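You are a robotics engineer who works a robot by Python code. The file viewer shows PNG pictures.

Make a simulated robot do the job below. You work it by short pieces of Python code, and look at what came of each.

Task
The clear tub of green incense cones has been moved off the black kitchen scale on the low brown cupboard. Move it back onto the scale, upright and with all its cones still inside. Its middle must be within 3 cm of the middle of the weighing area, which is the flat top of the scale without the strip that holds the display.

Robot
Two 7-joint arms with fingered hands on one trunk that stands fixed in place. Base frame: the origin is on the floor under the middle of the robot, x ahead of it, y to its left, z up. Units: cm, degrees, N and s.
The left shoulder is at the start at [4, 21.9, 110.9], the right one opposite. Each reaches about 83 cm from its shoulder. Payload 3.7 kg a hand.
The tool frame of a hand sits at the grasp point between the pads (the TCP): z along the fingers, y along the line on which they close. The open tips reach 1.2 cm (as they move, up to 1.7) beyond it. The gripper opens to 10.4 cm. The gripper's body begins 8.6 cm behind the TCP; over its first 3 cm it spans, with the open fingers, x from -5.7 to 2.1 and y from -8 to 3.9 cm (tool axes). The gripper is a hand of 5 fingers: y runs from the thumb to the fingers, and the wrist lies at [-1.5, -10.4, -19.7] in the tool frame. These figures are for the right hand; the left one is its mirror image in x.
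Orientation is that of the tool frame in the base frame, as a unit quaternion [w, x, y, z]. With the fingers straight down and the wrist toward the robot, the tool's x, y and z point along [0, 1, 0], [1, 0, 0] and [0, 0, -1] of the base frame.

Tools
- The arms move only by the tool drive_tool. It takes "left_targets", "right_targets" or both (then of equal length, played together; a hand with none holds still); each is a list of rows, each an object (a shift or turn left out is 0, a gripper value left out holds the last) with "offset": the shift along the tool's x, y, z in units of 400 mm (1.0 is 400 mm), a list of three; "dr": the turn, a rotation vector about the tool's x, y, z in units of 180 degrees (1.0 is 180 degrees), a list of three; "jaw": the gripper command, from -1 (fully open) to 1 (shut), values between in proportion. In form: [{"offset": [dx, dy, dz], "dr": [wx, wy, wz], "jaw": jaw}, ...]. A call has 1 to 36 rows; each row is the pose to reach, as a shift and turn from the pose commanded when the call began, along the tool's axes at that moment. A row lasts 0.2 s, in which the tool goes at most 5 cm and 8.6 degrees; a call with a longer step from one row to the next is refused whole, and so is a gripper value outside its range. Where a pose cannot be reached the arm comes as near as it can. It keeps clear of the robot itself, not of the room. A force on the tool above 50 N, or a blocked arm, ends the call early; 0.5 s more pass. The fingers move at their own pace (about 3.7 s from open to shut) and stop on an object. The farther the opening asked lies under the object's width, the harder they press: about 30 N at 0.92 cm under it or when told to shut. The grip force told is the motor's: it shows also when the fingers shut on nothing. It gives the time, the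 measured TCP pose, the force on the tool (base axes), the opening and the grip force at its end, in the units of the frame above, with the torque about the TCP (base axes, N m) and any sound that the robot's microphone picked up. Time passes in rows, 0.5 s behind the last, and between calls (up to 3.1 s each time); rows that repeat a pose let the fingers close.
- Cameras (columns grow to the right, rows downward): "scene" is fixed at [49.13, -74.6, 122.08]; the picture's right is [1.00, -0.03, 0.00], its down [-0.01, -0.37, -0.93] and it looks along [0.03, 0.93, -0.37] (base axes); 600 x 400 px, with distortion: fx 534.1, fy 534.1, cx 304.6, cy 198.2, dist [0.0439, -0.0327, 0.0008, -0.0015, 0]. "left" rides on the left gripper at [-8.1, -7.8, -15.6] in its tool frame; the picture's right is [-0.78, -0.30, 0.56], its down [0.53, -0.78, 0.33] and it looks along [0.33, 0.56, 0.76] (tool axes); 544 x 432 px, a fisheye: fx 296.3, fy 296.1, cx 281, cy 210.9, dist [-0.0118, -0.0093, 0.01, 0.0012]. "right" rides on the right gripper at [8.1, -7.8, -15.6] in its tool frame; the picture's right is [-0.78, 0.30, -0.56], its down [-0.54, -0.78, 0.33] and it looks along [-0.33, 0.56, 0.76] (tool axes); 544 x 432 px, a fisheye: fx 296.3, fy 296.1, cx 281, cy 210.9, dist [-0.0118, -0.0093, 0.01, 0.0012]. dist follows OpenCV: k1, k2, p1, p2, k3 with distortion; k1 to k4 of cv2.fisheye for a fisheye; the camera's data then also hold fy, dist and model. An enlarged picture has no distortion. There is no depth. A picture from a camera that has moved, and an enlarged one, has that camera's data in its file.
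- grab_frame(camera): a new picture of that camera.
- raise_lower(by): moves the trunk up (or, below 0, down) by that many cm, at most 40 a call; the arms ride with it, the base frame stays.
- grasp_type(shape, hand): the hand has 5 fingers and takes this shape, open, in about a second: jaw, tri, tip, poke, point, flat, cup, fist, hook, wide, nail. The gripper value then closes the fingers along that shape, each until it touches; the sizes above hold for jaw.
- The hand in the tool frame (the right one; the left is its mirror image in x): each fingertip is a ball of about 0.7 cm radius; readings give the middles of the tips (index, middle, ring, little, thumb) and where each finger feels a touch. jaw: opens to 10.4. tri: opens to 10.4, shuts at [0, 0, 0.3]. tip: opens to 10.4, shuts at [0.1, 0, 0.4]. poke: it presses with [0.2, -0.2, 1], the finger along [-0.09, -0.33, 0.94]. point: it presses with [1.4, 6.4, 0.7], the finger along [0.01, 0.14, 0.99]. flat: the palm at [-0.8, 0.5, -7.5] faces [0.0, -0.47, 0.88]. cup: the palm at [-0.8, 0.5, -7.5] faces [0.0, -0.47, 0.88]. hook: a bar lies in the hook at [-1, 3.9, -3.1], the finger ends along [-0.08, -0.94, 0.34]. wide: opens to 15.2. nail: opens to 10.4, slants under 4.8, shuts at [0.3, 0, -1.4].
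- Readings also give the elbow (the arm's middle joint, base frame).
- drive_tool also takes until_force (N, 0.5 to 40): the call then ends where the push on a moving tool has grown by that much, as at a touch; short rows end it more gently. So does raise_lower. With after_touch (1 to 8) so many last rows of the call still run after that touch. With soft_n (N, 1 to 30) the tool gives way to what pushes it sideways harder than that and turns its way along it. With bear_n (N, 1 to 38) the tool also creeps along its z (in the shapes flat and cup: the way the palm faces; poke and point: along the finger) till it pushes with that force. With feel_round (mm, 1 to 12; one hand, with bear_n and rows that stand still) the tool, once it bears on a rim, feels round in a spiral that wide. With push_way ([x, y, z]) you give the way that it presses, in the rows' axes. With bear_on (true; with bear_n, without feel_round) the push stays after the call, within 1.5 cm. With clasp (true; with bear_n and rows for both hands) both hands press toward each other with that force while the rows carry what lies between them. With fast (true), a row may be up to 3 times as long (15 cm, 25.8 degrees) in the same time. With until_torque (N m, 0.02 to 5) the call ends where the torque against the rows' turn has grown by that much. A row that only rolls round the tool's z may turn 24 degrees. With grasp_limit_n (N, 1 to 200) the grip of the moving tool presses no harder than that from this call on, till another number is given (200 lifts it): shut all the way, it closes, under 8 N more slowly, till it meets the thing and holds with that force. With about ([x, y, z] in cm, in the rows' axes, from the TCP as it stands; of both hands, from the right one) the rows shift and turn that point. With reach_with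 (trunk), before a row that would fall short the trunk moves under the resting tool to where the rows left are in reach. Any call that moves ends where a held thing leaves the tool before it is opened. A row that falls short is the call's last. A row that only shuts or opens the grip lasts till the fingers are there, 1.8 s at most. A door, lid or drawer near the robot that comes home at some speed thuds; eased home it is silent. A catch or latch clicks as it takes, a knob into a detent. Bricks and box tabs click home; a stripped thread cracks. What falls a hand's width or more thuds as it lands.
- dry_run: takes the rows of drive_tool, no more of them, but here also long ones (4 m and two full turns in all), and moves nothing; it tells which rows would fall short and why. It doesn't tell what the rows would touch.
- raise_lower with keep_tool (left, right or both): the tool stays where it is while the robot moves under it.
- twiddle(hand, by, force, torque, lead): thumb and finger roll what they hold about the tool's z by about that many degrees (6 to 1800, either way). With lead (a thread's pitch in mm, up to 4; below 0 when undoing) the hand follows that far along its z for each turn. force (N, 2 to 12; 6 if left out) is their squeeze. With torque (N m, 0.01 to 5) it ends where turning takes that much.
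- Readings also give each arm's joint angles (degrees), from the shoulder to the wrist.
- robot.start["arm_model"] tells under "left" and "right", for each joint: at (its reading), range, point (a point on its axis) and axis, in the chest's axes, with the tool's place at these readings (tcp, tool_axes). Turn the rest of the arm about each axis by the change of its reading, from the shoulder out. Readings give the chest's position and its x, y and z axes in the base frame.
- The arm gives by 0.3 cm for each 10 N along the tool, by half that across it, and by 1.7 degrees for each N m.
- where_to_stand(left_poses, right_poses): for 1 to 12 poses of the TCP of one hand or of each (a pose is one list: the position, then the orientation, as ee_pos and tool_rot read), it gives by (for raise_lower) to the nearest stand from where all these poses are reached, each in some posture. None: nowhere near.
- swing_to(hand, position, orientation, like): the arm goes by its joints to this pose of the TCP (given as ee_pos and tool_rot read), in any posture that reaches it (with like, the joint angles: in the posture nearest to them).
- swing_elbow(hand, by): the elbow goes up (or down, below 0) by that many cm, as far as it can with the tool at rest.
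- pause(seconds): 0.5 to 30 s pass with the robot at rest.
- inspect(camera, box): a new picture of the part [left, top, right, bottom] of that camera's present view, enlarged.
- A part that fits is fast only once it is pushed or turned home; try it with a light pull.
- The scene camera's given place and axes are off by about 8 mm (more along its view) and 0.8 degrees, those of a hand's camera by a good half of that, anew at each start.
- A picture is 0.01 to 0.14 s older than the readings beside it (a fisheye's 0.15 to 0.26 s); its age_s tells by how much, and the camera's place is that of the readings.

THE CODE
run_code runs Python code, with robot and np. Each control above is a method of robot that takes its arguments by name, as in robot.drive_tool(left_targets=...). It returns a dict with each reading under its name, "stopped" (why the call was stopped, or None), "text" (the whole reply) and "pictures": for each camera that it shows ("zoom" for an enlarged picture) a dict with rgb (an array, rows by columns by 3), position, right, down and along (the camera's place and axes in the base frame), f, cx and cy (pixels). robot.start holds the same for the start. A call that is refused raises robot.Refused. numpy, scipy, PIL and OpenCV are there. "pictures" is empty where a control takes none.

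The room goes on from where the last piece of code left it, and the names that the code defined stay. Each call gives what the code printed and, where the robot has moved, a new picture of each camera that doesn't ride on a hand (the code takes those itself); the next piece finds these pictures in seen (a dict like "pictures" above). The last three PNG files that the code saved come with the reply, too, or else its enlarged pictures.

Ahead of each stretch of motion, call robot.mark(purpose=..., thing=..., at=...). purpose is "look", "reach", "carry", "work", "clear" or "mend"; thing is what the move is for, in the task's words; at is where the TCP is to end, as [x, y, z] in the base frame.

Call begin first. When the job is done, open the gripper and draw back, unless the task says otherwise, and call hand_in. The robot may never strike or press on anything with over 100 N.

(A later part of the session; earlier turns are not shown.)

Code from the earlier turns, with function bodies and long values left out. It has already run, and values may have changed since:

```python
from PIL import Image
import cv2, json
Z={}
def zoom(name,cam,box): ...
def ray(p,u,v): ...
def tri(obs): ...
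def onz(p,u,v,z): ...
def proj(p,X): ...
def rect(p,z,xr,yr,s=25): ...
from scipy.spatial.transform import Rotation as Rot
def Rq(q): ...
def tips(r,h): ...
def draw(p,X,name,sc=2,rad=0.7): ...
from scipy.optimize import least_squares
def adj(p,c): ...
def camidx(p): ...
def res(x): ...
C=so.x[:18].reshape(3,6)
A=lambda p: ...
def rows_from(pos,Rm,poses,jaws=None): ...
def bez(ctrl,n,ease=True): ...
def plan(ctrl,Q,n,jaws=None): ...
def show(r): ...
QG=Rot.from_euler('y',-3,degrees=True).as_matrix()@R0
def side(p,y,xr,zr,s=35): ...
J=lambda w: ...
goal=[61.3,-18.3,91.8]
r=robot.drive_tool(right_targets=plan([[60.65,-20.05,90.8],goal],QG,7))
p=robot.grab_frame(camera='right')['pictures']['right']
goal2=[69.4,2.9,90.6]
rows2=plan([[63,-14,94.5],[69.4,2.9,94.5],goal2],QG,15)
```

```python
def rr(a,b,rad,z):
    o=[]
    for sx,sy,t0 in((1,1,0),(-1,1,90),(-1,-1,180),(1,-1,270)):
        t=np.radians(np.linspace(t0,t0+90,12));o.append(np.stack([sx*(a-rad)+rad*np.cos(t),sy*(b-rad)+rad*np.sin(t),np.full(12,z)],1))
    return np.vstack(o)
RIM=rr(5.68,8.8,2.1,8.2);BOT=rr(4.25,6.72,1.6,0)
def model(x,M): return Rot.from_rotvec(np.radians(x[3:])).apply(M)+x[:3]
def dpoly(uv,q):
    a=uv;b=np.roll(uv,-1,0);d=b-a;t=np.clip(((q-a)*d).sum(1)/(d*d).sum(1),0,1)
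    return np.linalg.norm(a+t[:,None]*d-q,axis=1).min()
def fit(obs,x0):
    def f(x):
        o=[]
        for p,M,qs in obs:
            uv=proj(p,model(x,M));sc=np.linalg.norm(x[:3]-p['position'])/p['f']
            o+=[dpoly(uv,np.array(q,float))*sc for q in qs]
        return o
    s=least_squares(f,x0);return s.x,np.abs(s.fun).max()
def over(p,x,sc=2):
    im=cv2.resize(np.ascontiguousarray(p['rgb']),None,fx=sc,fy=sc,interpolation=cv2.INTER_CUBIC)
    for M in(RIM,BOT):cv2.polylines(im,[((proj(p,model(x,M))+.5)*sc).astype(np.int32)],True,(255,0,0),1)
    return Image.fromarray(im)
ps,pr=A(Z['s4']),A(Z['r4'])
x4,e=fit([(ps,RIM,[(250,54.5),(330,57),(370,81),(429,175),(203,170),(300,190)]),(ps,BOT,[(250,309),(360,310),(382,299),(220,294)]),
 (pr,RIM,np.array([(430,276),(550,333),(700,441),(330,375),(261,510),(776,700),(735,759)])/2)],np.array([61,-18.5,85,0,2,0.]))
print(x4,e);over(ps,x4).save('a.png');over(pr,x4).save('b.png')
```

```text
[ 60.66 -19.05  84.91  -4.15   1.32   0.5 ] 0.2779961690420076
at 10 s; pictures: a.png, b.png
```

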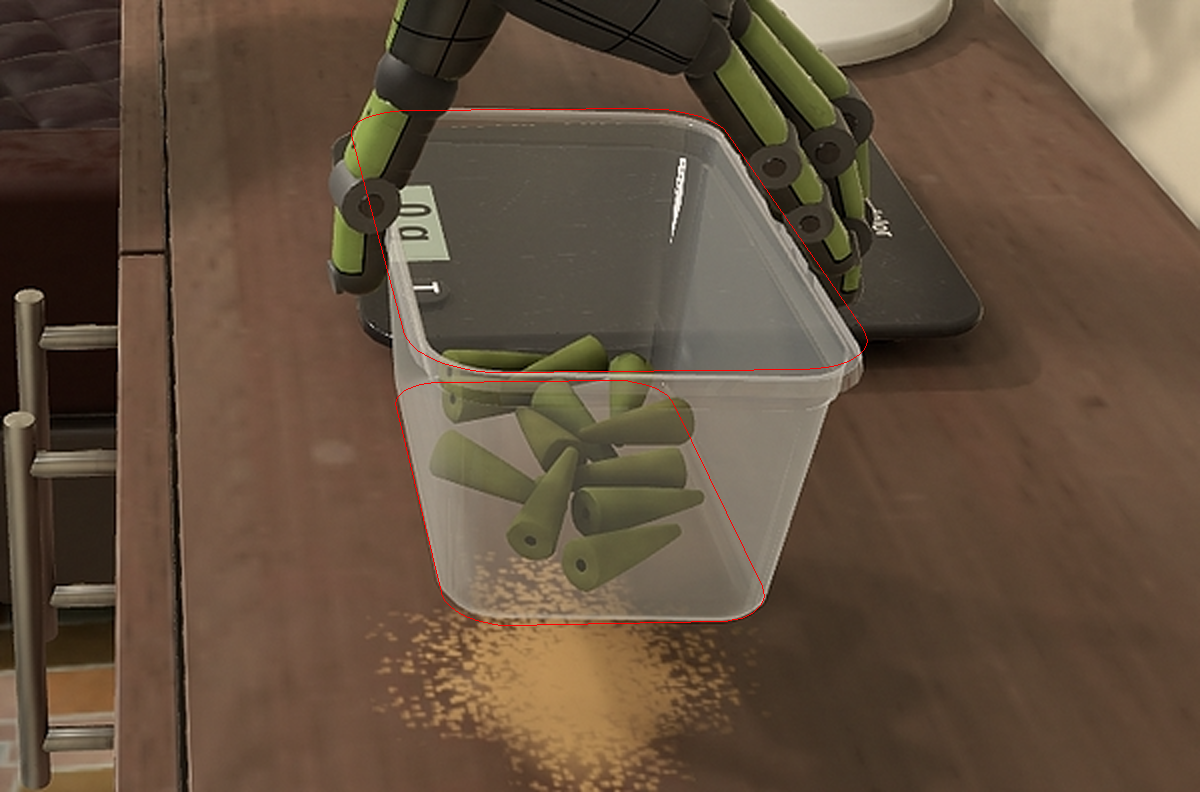

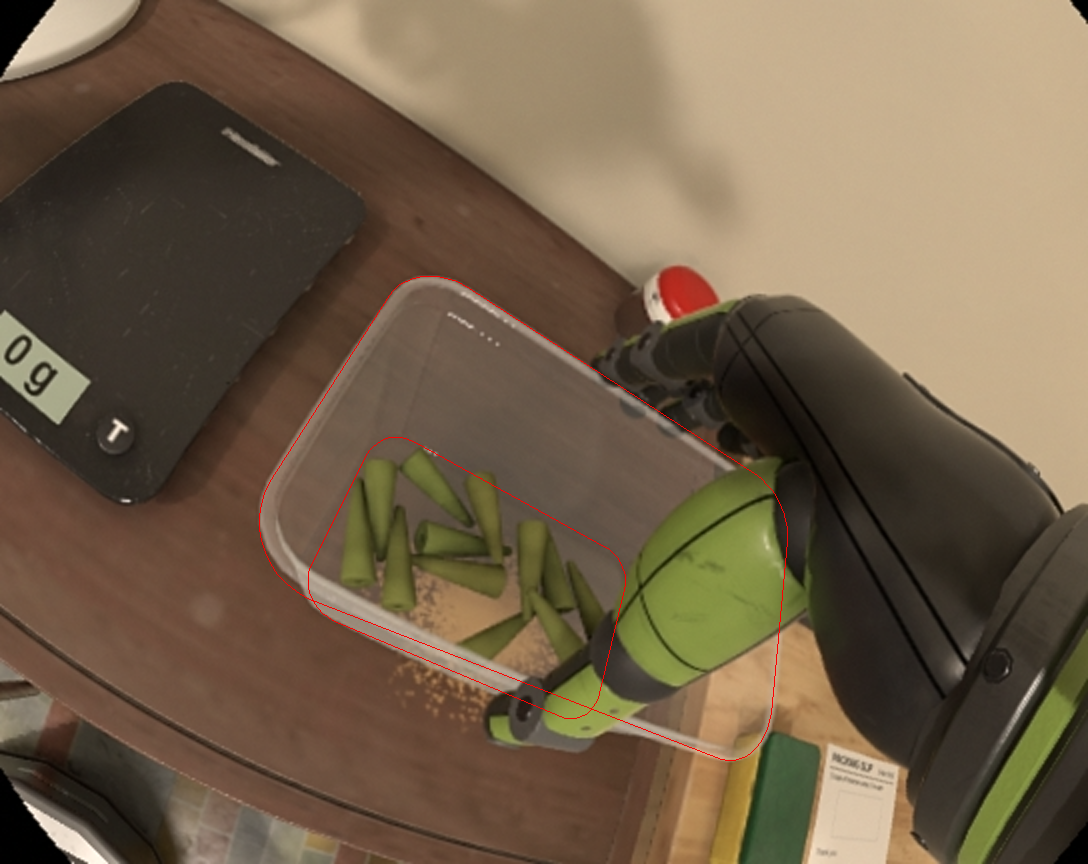

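```python
QP=Rot.from_rotvec(np.radians([3.5,-2.3,0])).as_matrix()@QG
goal2=[69.6,3.2,90.5]
rows2=plan([[63,-14,93.5],[69.6,3.2,94],goal2],QP,15)
t=robot.dry_run(right_targets=rows2)['text'];print(t)
assert t.startswith('every row')
r=robot.drive_tool(right_targets=rows2);print(r['text'])
cmd=[np.array(goal2),QP]
zoom('s5','scene',[315,165,495,295])
for c in('right','left'):
    p=robot.grab_frame(camera=c)['pictures'][c];Z[c[0]+'5']=p
    Image.fromarray(p['rgb']).resize((1088,864),Image.LANCZOS).save(c[0]+'1.png')
```

```text
every row is in reach
right fingertips at the last pose, as now bent (base frame): [[75.6, 3.9, 91.1], [75.5, 2.2, 90.8], [75.4, 0.5, 91.0], [74.8, -1.1, 92.6], [63.2, 3.2, 90.1]]
t: 13.5
left_ee_pos: [56.17, 18.34, 106.95]
left_tool_rot: [0.0, 0.707, 0.707, -0.001]
left_contact_force: [1.3, -0.2, 0.5]
left_ft_torque: [-0.02, 0.01, -0.04]
left_opening: 10.36
left_grip_force: 0.1
left_shape: jaw
left_fingertips: [[-0.57, 5.91, 0.29], [1.1, 5.9, 0.4], [2.83, 5.94, 0.04], [4.23, 5.68, -1.83], [0.01, -5.89, 0.16]]
left_joint angles: [79.9, 30.7, -42.7, 94.4, 50.3, -107.1, 40.5]
left_elbow: [31.93, 37.09, 107.49]
right_ee_pos: [69.33, 3.36, 90.54]
right_tool_rot: [0.011, 0.707, 0.705, 0.055]
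right_contact_force: [0.9, 1.0, -2.4]
right_ft_torque: [-0.01, 0.0, 0.01]
right_opening: 11.27
right_grip_force: 6.9
right_shape: wide
right_fingertips: [[0.62, 6.07, 0.17], [-1.16, 6.07, 0.29], [-2.67, 5.92, 0.04], [-4.31, 5.52, -1.8], [-0.03, -6.29, -0.08]]
right_touch: [[0.6, 5.37, -0.15], [-1.04, 5.38, 0.07], [-2.72, 5.44, -0.34], -, [-0.01, -5.71, -1.29]]
right_joint angles: [78.8, -1.9, -67.2, 48.1, 36.6, -67.4, 50.8]
right_elbow: [35.09, -19.12, 105.38]
right joints allow a turn about the tool's z of: [30.0, -50.0]
trunk travel left (down, up): [-34.6, 12.5]
chest position: [0.42, 0.1, 110.83]
chest axes: [[1.0, 0.0, -0.0032], [0.0, 1.0, -0.0011], [0.0032, 0.0011, 1.0]]
s5 (396, 600, 3) {'position': array([ 49.13, -74.6 , 122.08]), 'right': array([ 1.  , -0.03,  0.  ]), 'down': array([-0.01, -0.37, -0.93]), 'along': array([ 0.03,  0.93, -0.37]), 'f': 1628.6, 'cx': -5.4, 'cy': 101.1, 'age_s': 0.062}
at 14 s; pictures: scene, s5.png, r1.png, l1.png
```

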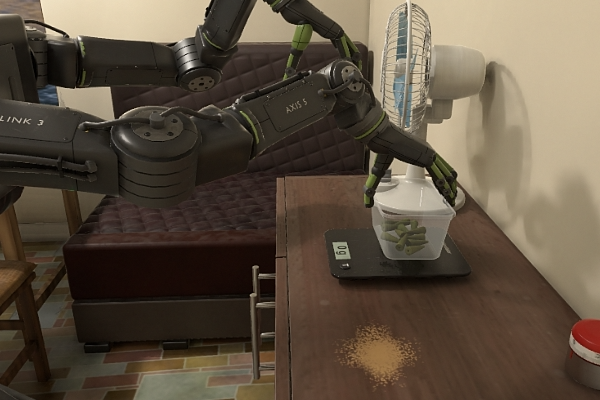

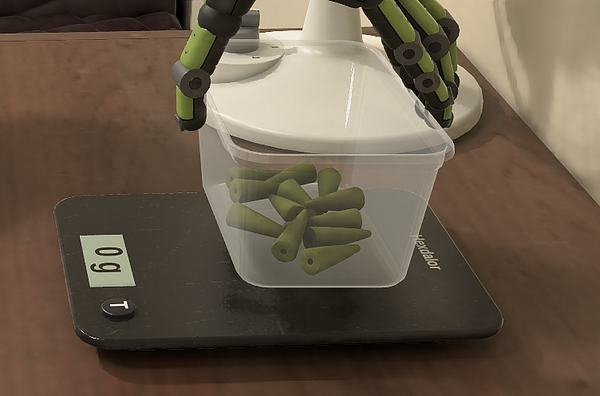

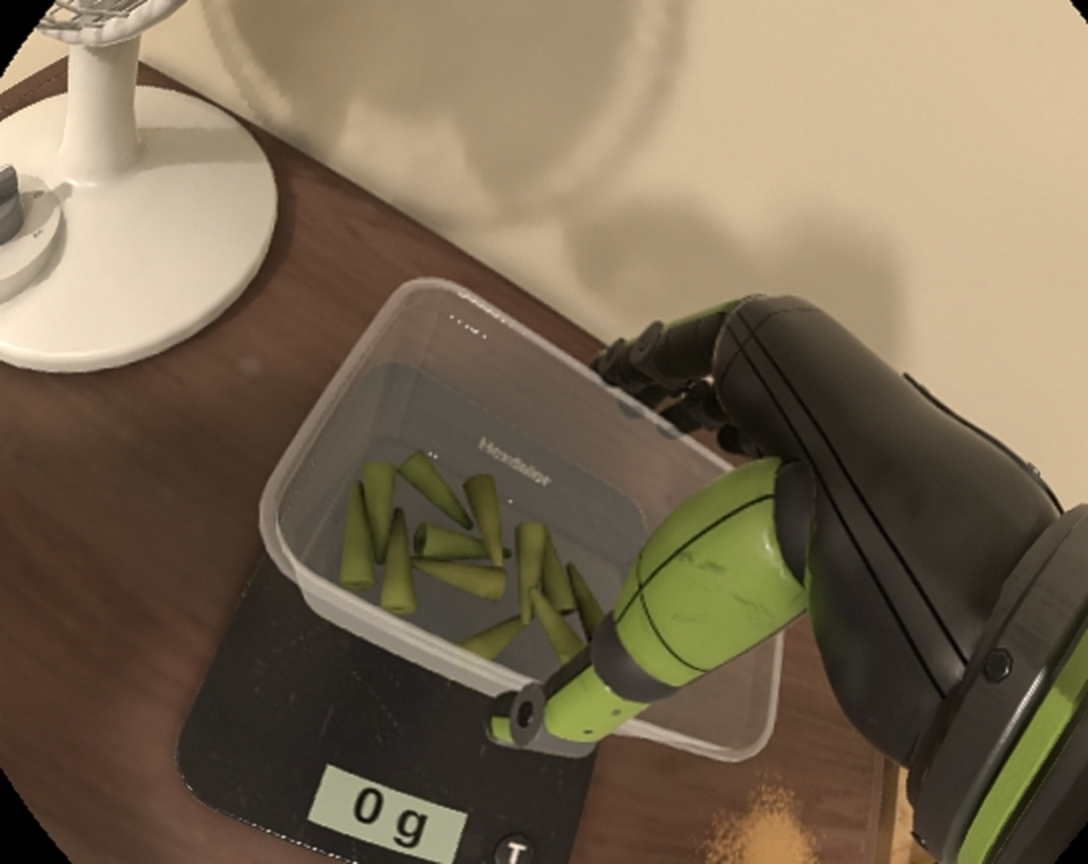

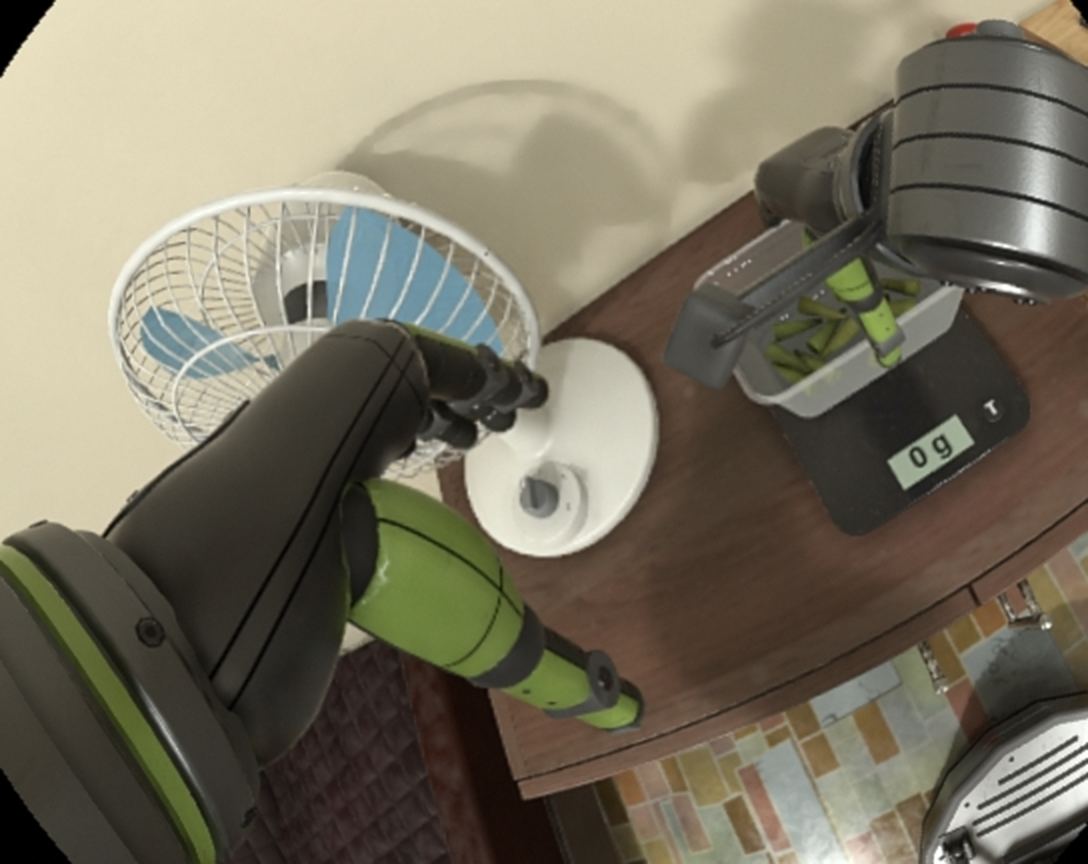

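```python
zs=[90.2,89.9,89.6,89.4,89.2,89.05,88.9,88.8]
r=robot.drive_tool(right_targets=rows_from(cmd[0],cmd[1],[([69.6,3.2,z],QP) for z in zs]),until_force=2.5);show(r)
zoom('s6','scene',[315,165,495,295])
p=robot.grab_frame(camera='right')['pictures']['right'];Z['r6']=p
Image.fromarray(p['rgb']).resize((1088,864),Image.LANCZOS).save('r1.png')
```

```text
t: 16.2
right_ee_pos: [69.45, 3.3, 89.09]
right_tool_rot: [0.012, 0.706, 0.706, 0.057]
right_contact_force: [0.7, 1.5, 1.3]
right_ft_torque: [0.0, -0.09, 0.03]
right_opening: 11.17
right_grip_force: 7.1
right_shape: wide
right_fingertips: [[0.62, 6.07, 0.17], [-1.15, 5.93, 0.34], [-2.86, 5.91, 0.05], [-4.31, 5.52, -1.8], [-0.05, -6.3, -0.15]]
right_touch: [[0.57, 5.44, -0.24], [-1.18, 5.25, 0.09], [-2.73, 5.36, -0.33], -, [0.08, -5.69, -1.23]]
right_joint angles: [81.3, -1.1, -77.3, 47.2, 43.6, -62.9, 55.0]
right_elbow: [35.41, -19.08, 106.64]
right joints allow a turn about the tool's z of: [30.0, -50.0]
trunk travel left (down, up): [-34.6, 12.5]
chest position: [0.4, 0.11, 110.87]
chest axes: [[1.0, 0.0, -0.003], [0.0, 1.0, -0.0011], [0.003, 0.0011, 1.0]]
s6 (396, 600, 3) {'position': array([ 49.13, -74.6 , 122.08]), 'right': array([ 1.  , -0.03,  0.  ]), 'down': array([-0.01, -0.37, -0.93]), 'along': array([ 0.03,  0.93, -0.37]), 'f': 1628.6, 'cx': -5.4, 'cy': 101.1, 'age_s': 0.037}
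at 16 s; pictures: scene, s6.png, r1.png
```

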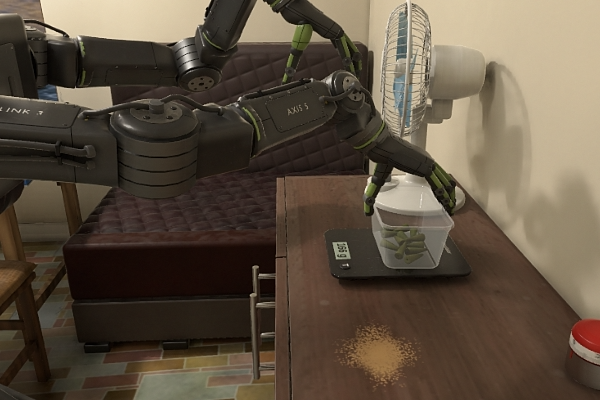

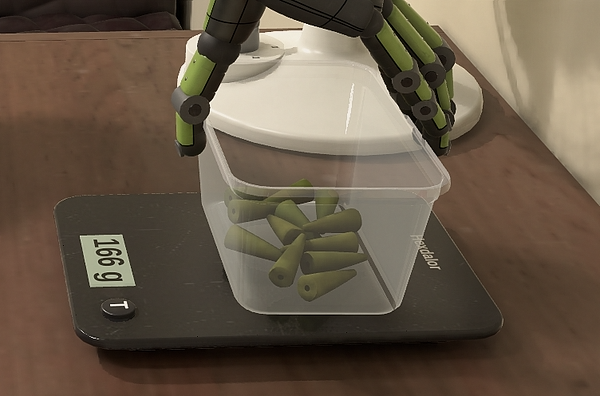

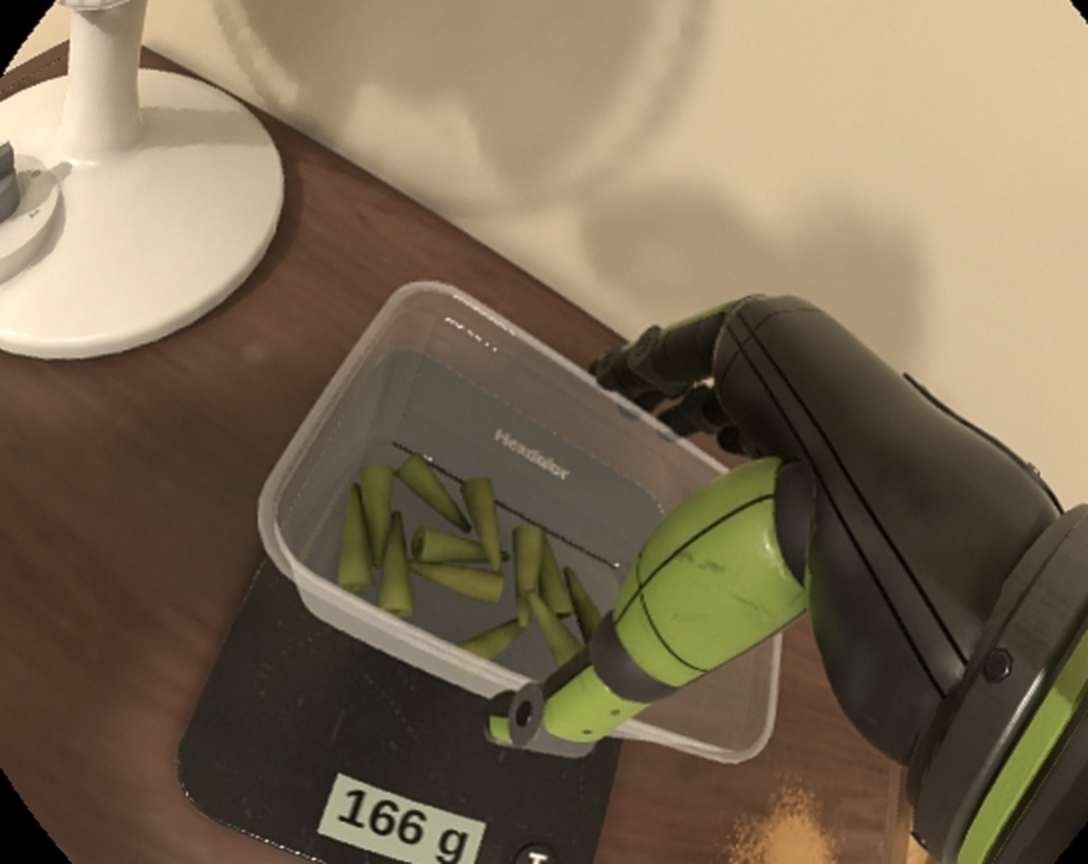

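```python
cmd=[np.array([69.6,3.2,88.8]),QP]
goal=[58,-12,102]
robot.mark(purpose='clear',thing='clear tub of green incense cones',at=goal)
rows3=plan([[69.6,3.0,98],[68,0,101],goal],QG,13)
t=robot.dry_run(right_targets=rows3)['text'];print(t)
r=robot.drive_tool(right_targets=[{'jaw':J(14.2)}]);show(r)
assert t.startswith('every row') and r['right_opening']>13.3
r=robot.drive_tool(right_targets=rows3);show(r)
cmd=[np.array(goal),QG]
zoom('s7','scene',[315,165,495,295])
zoom('l7','left',[340,90,525,275])
p=robot.grab_frame(camera='right')['pictures']['right'];Z['r7']=p
Image.fromarray(np.vstack([np.hstack([rect(q,z,(53,81),(-8,14),20) for q in (adj(Z['s7'],C[0]),adj(Z['l7'],C[2]))]) for z in (82,90.2)])).save('b.png')
```

```text
every row is in reach
right fingertips at the last pose, as now bent (base frame): [[63.9, -11.3, 102.2], [63.7, -13.0, 102.1], [63.7, -14.7, 102.3], [63.2, -16.2, 104.2], [51.5, -11.9, 101.8]]
t: 17.7
right_ee_pos: [69.48, 3.32, 88.9]
right_tool_rot: [0.012, 0.707, 0.705, 0.056]
right_contact_force: [-0.9, -0.1, -0.3]
right_mean force: [0.12, 0.29, 0.49]
right_ft_torque: [0.0, 0.01, 0.01]
right_opening: 14.17
right_grip_force: 0.0
right_shape: wide
right_fingertips: [[0.56, 7.8, -1.05], [-1.08, 7.84, -0.92], [-2.73, 7.86, -1.2], [-4.51, 7.41, -3.27], [-0.02, -7.85, -0.91]]
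right_joint angles: [81.2, -1.1, -77.4, 47.1, 43.7, -62.9, 54.9]
right_elbow: [35.41, -19.08, 106.64]
right joints allow a turn about the tool's z of: [30.0, -50.0]
trunk travel left (down, up): [-34.6, 12.5]
chest position: [0.42, 0.1, 110.87]
chest axes: [[1.0, 0.0, -0.0031], [0.0, 1.0, -0.0011], [0.0031, 0.0011, 1.0]]
t: 21.3
right_ee_pos: [57.66, -11.96, 102.17]
right_tool_rot: [0.021, 0.708, 0.706, 0.019]
right_contact_force: [-0.8, 0.9, -0.5]
right_ft_torque: [0.01, 0.03, 0.03]
right_opening: 14.14
right_grip_force: 0.1
right_shape: wide
right_fingertips: [[0.56, 7.8, -1.05], [-1.08, 7.84, -0.92], [-2.73, 7.86, -1.2], [-4.52, 7.37, -3.4], [-0.02, -7.85, -0.91]]
right_joint angles: [89.6, 32.0, -69.8, 95.5, 56.1, -89.5, 57.5]
right_elbow: [31.87, -36.9, 111.39]
right joints allow a turn about the tool's z of: [110.0, -120.0]
trunk travel left (down, up): [-34.6, 12.5]
chest position: [0.36, 0.0, 110.78]
chest axes: [[1.0, 0.0, -0.0027], [0.0, 1.0, -0.0001], [0.0027, 0.0001, 1.0]]
s7 (396, 600, 3) {'position': array([ 49.13, -74.6 , 122.08]), 'right': array([ 1.  , -0.03,  0.  ]), 'down': array([-0.01, -0.37, -0.93]), 'along': array([ 0.03,  0.93, -0.37]), 'f': 1628.6, 'cx': -5.4, 'cy': 101.1, 'age_s': 0.086}
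l7 (544, 544, 3) {'position': array([ 48.48,  10.02, 122.65]), 'right': array([-0.3 , -0.78, -0.56]), 'down': array([-0.78,  0.53, -0.33]), 'along': array([ 0.55,  0.33, -0.76]), 'f': 546.8, 'cx': -110.9, 'cy': 353.5, 'age_s': 0.175}
at 21 s; pictures: scene, s7.png, l7.png, b.png
```

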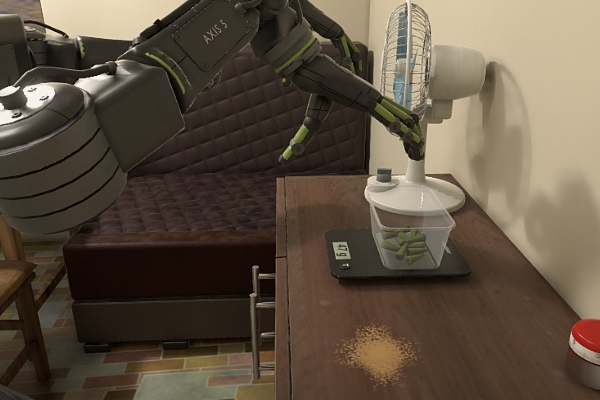

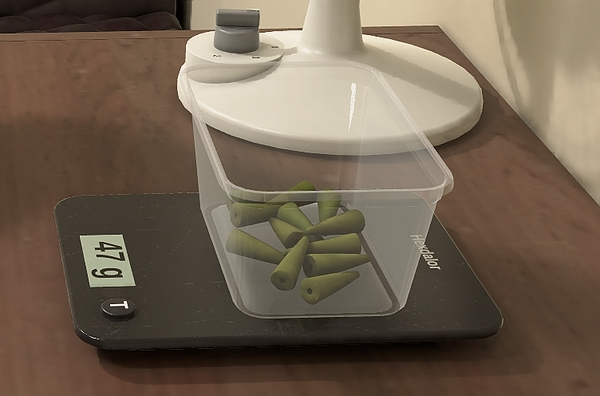

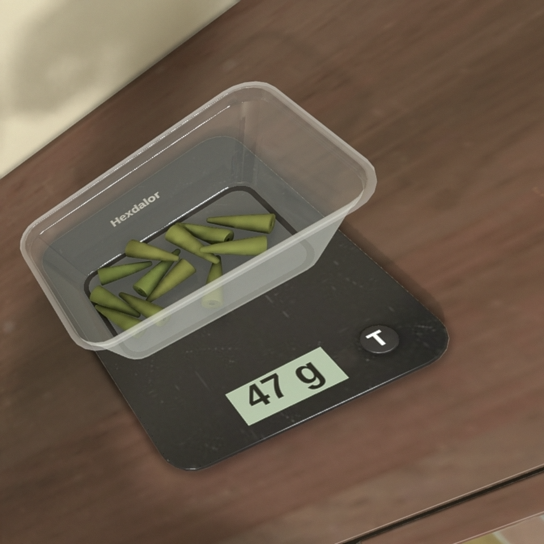

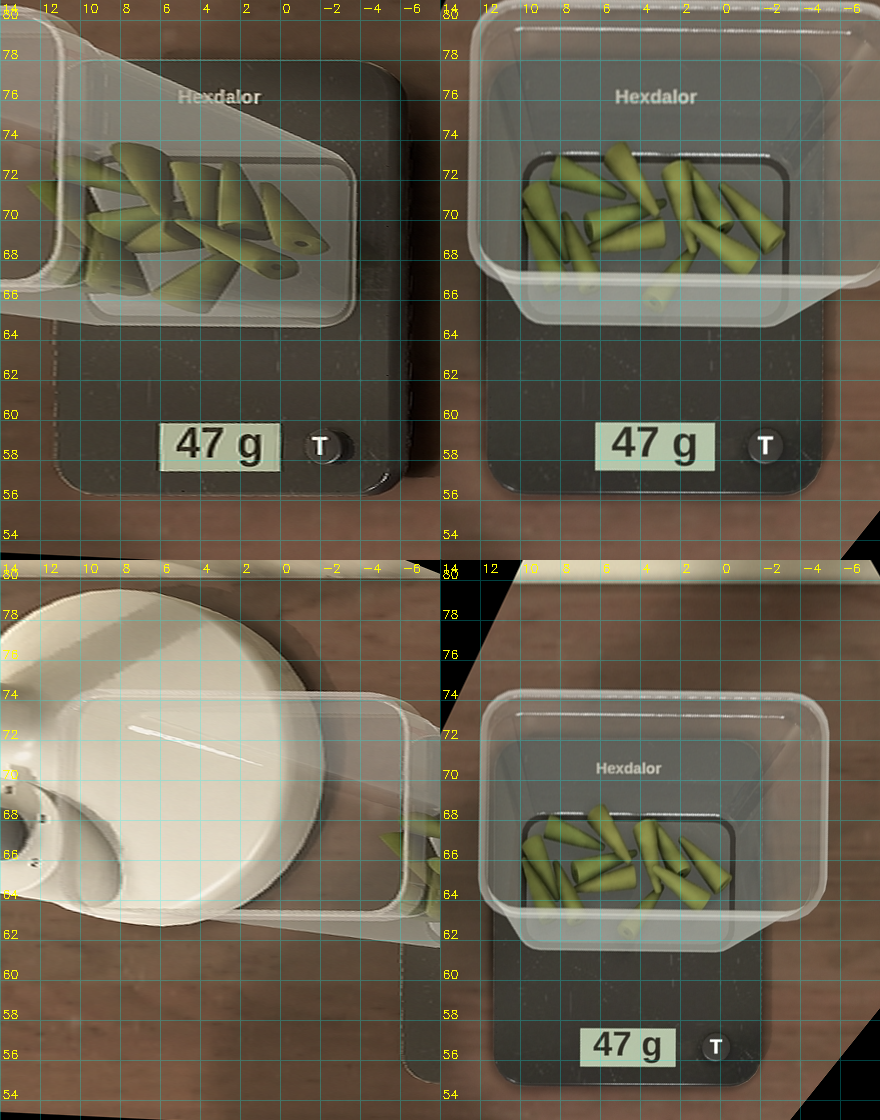

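Request:
hand_in()

```text
Handed in.
```

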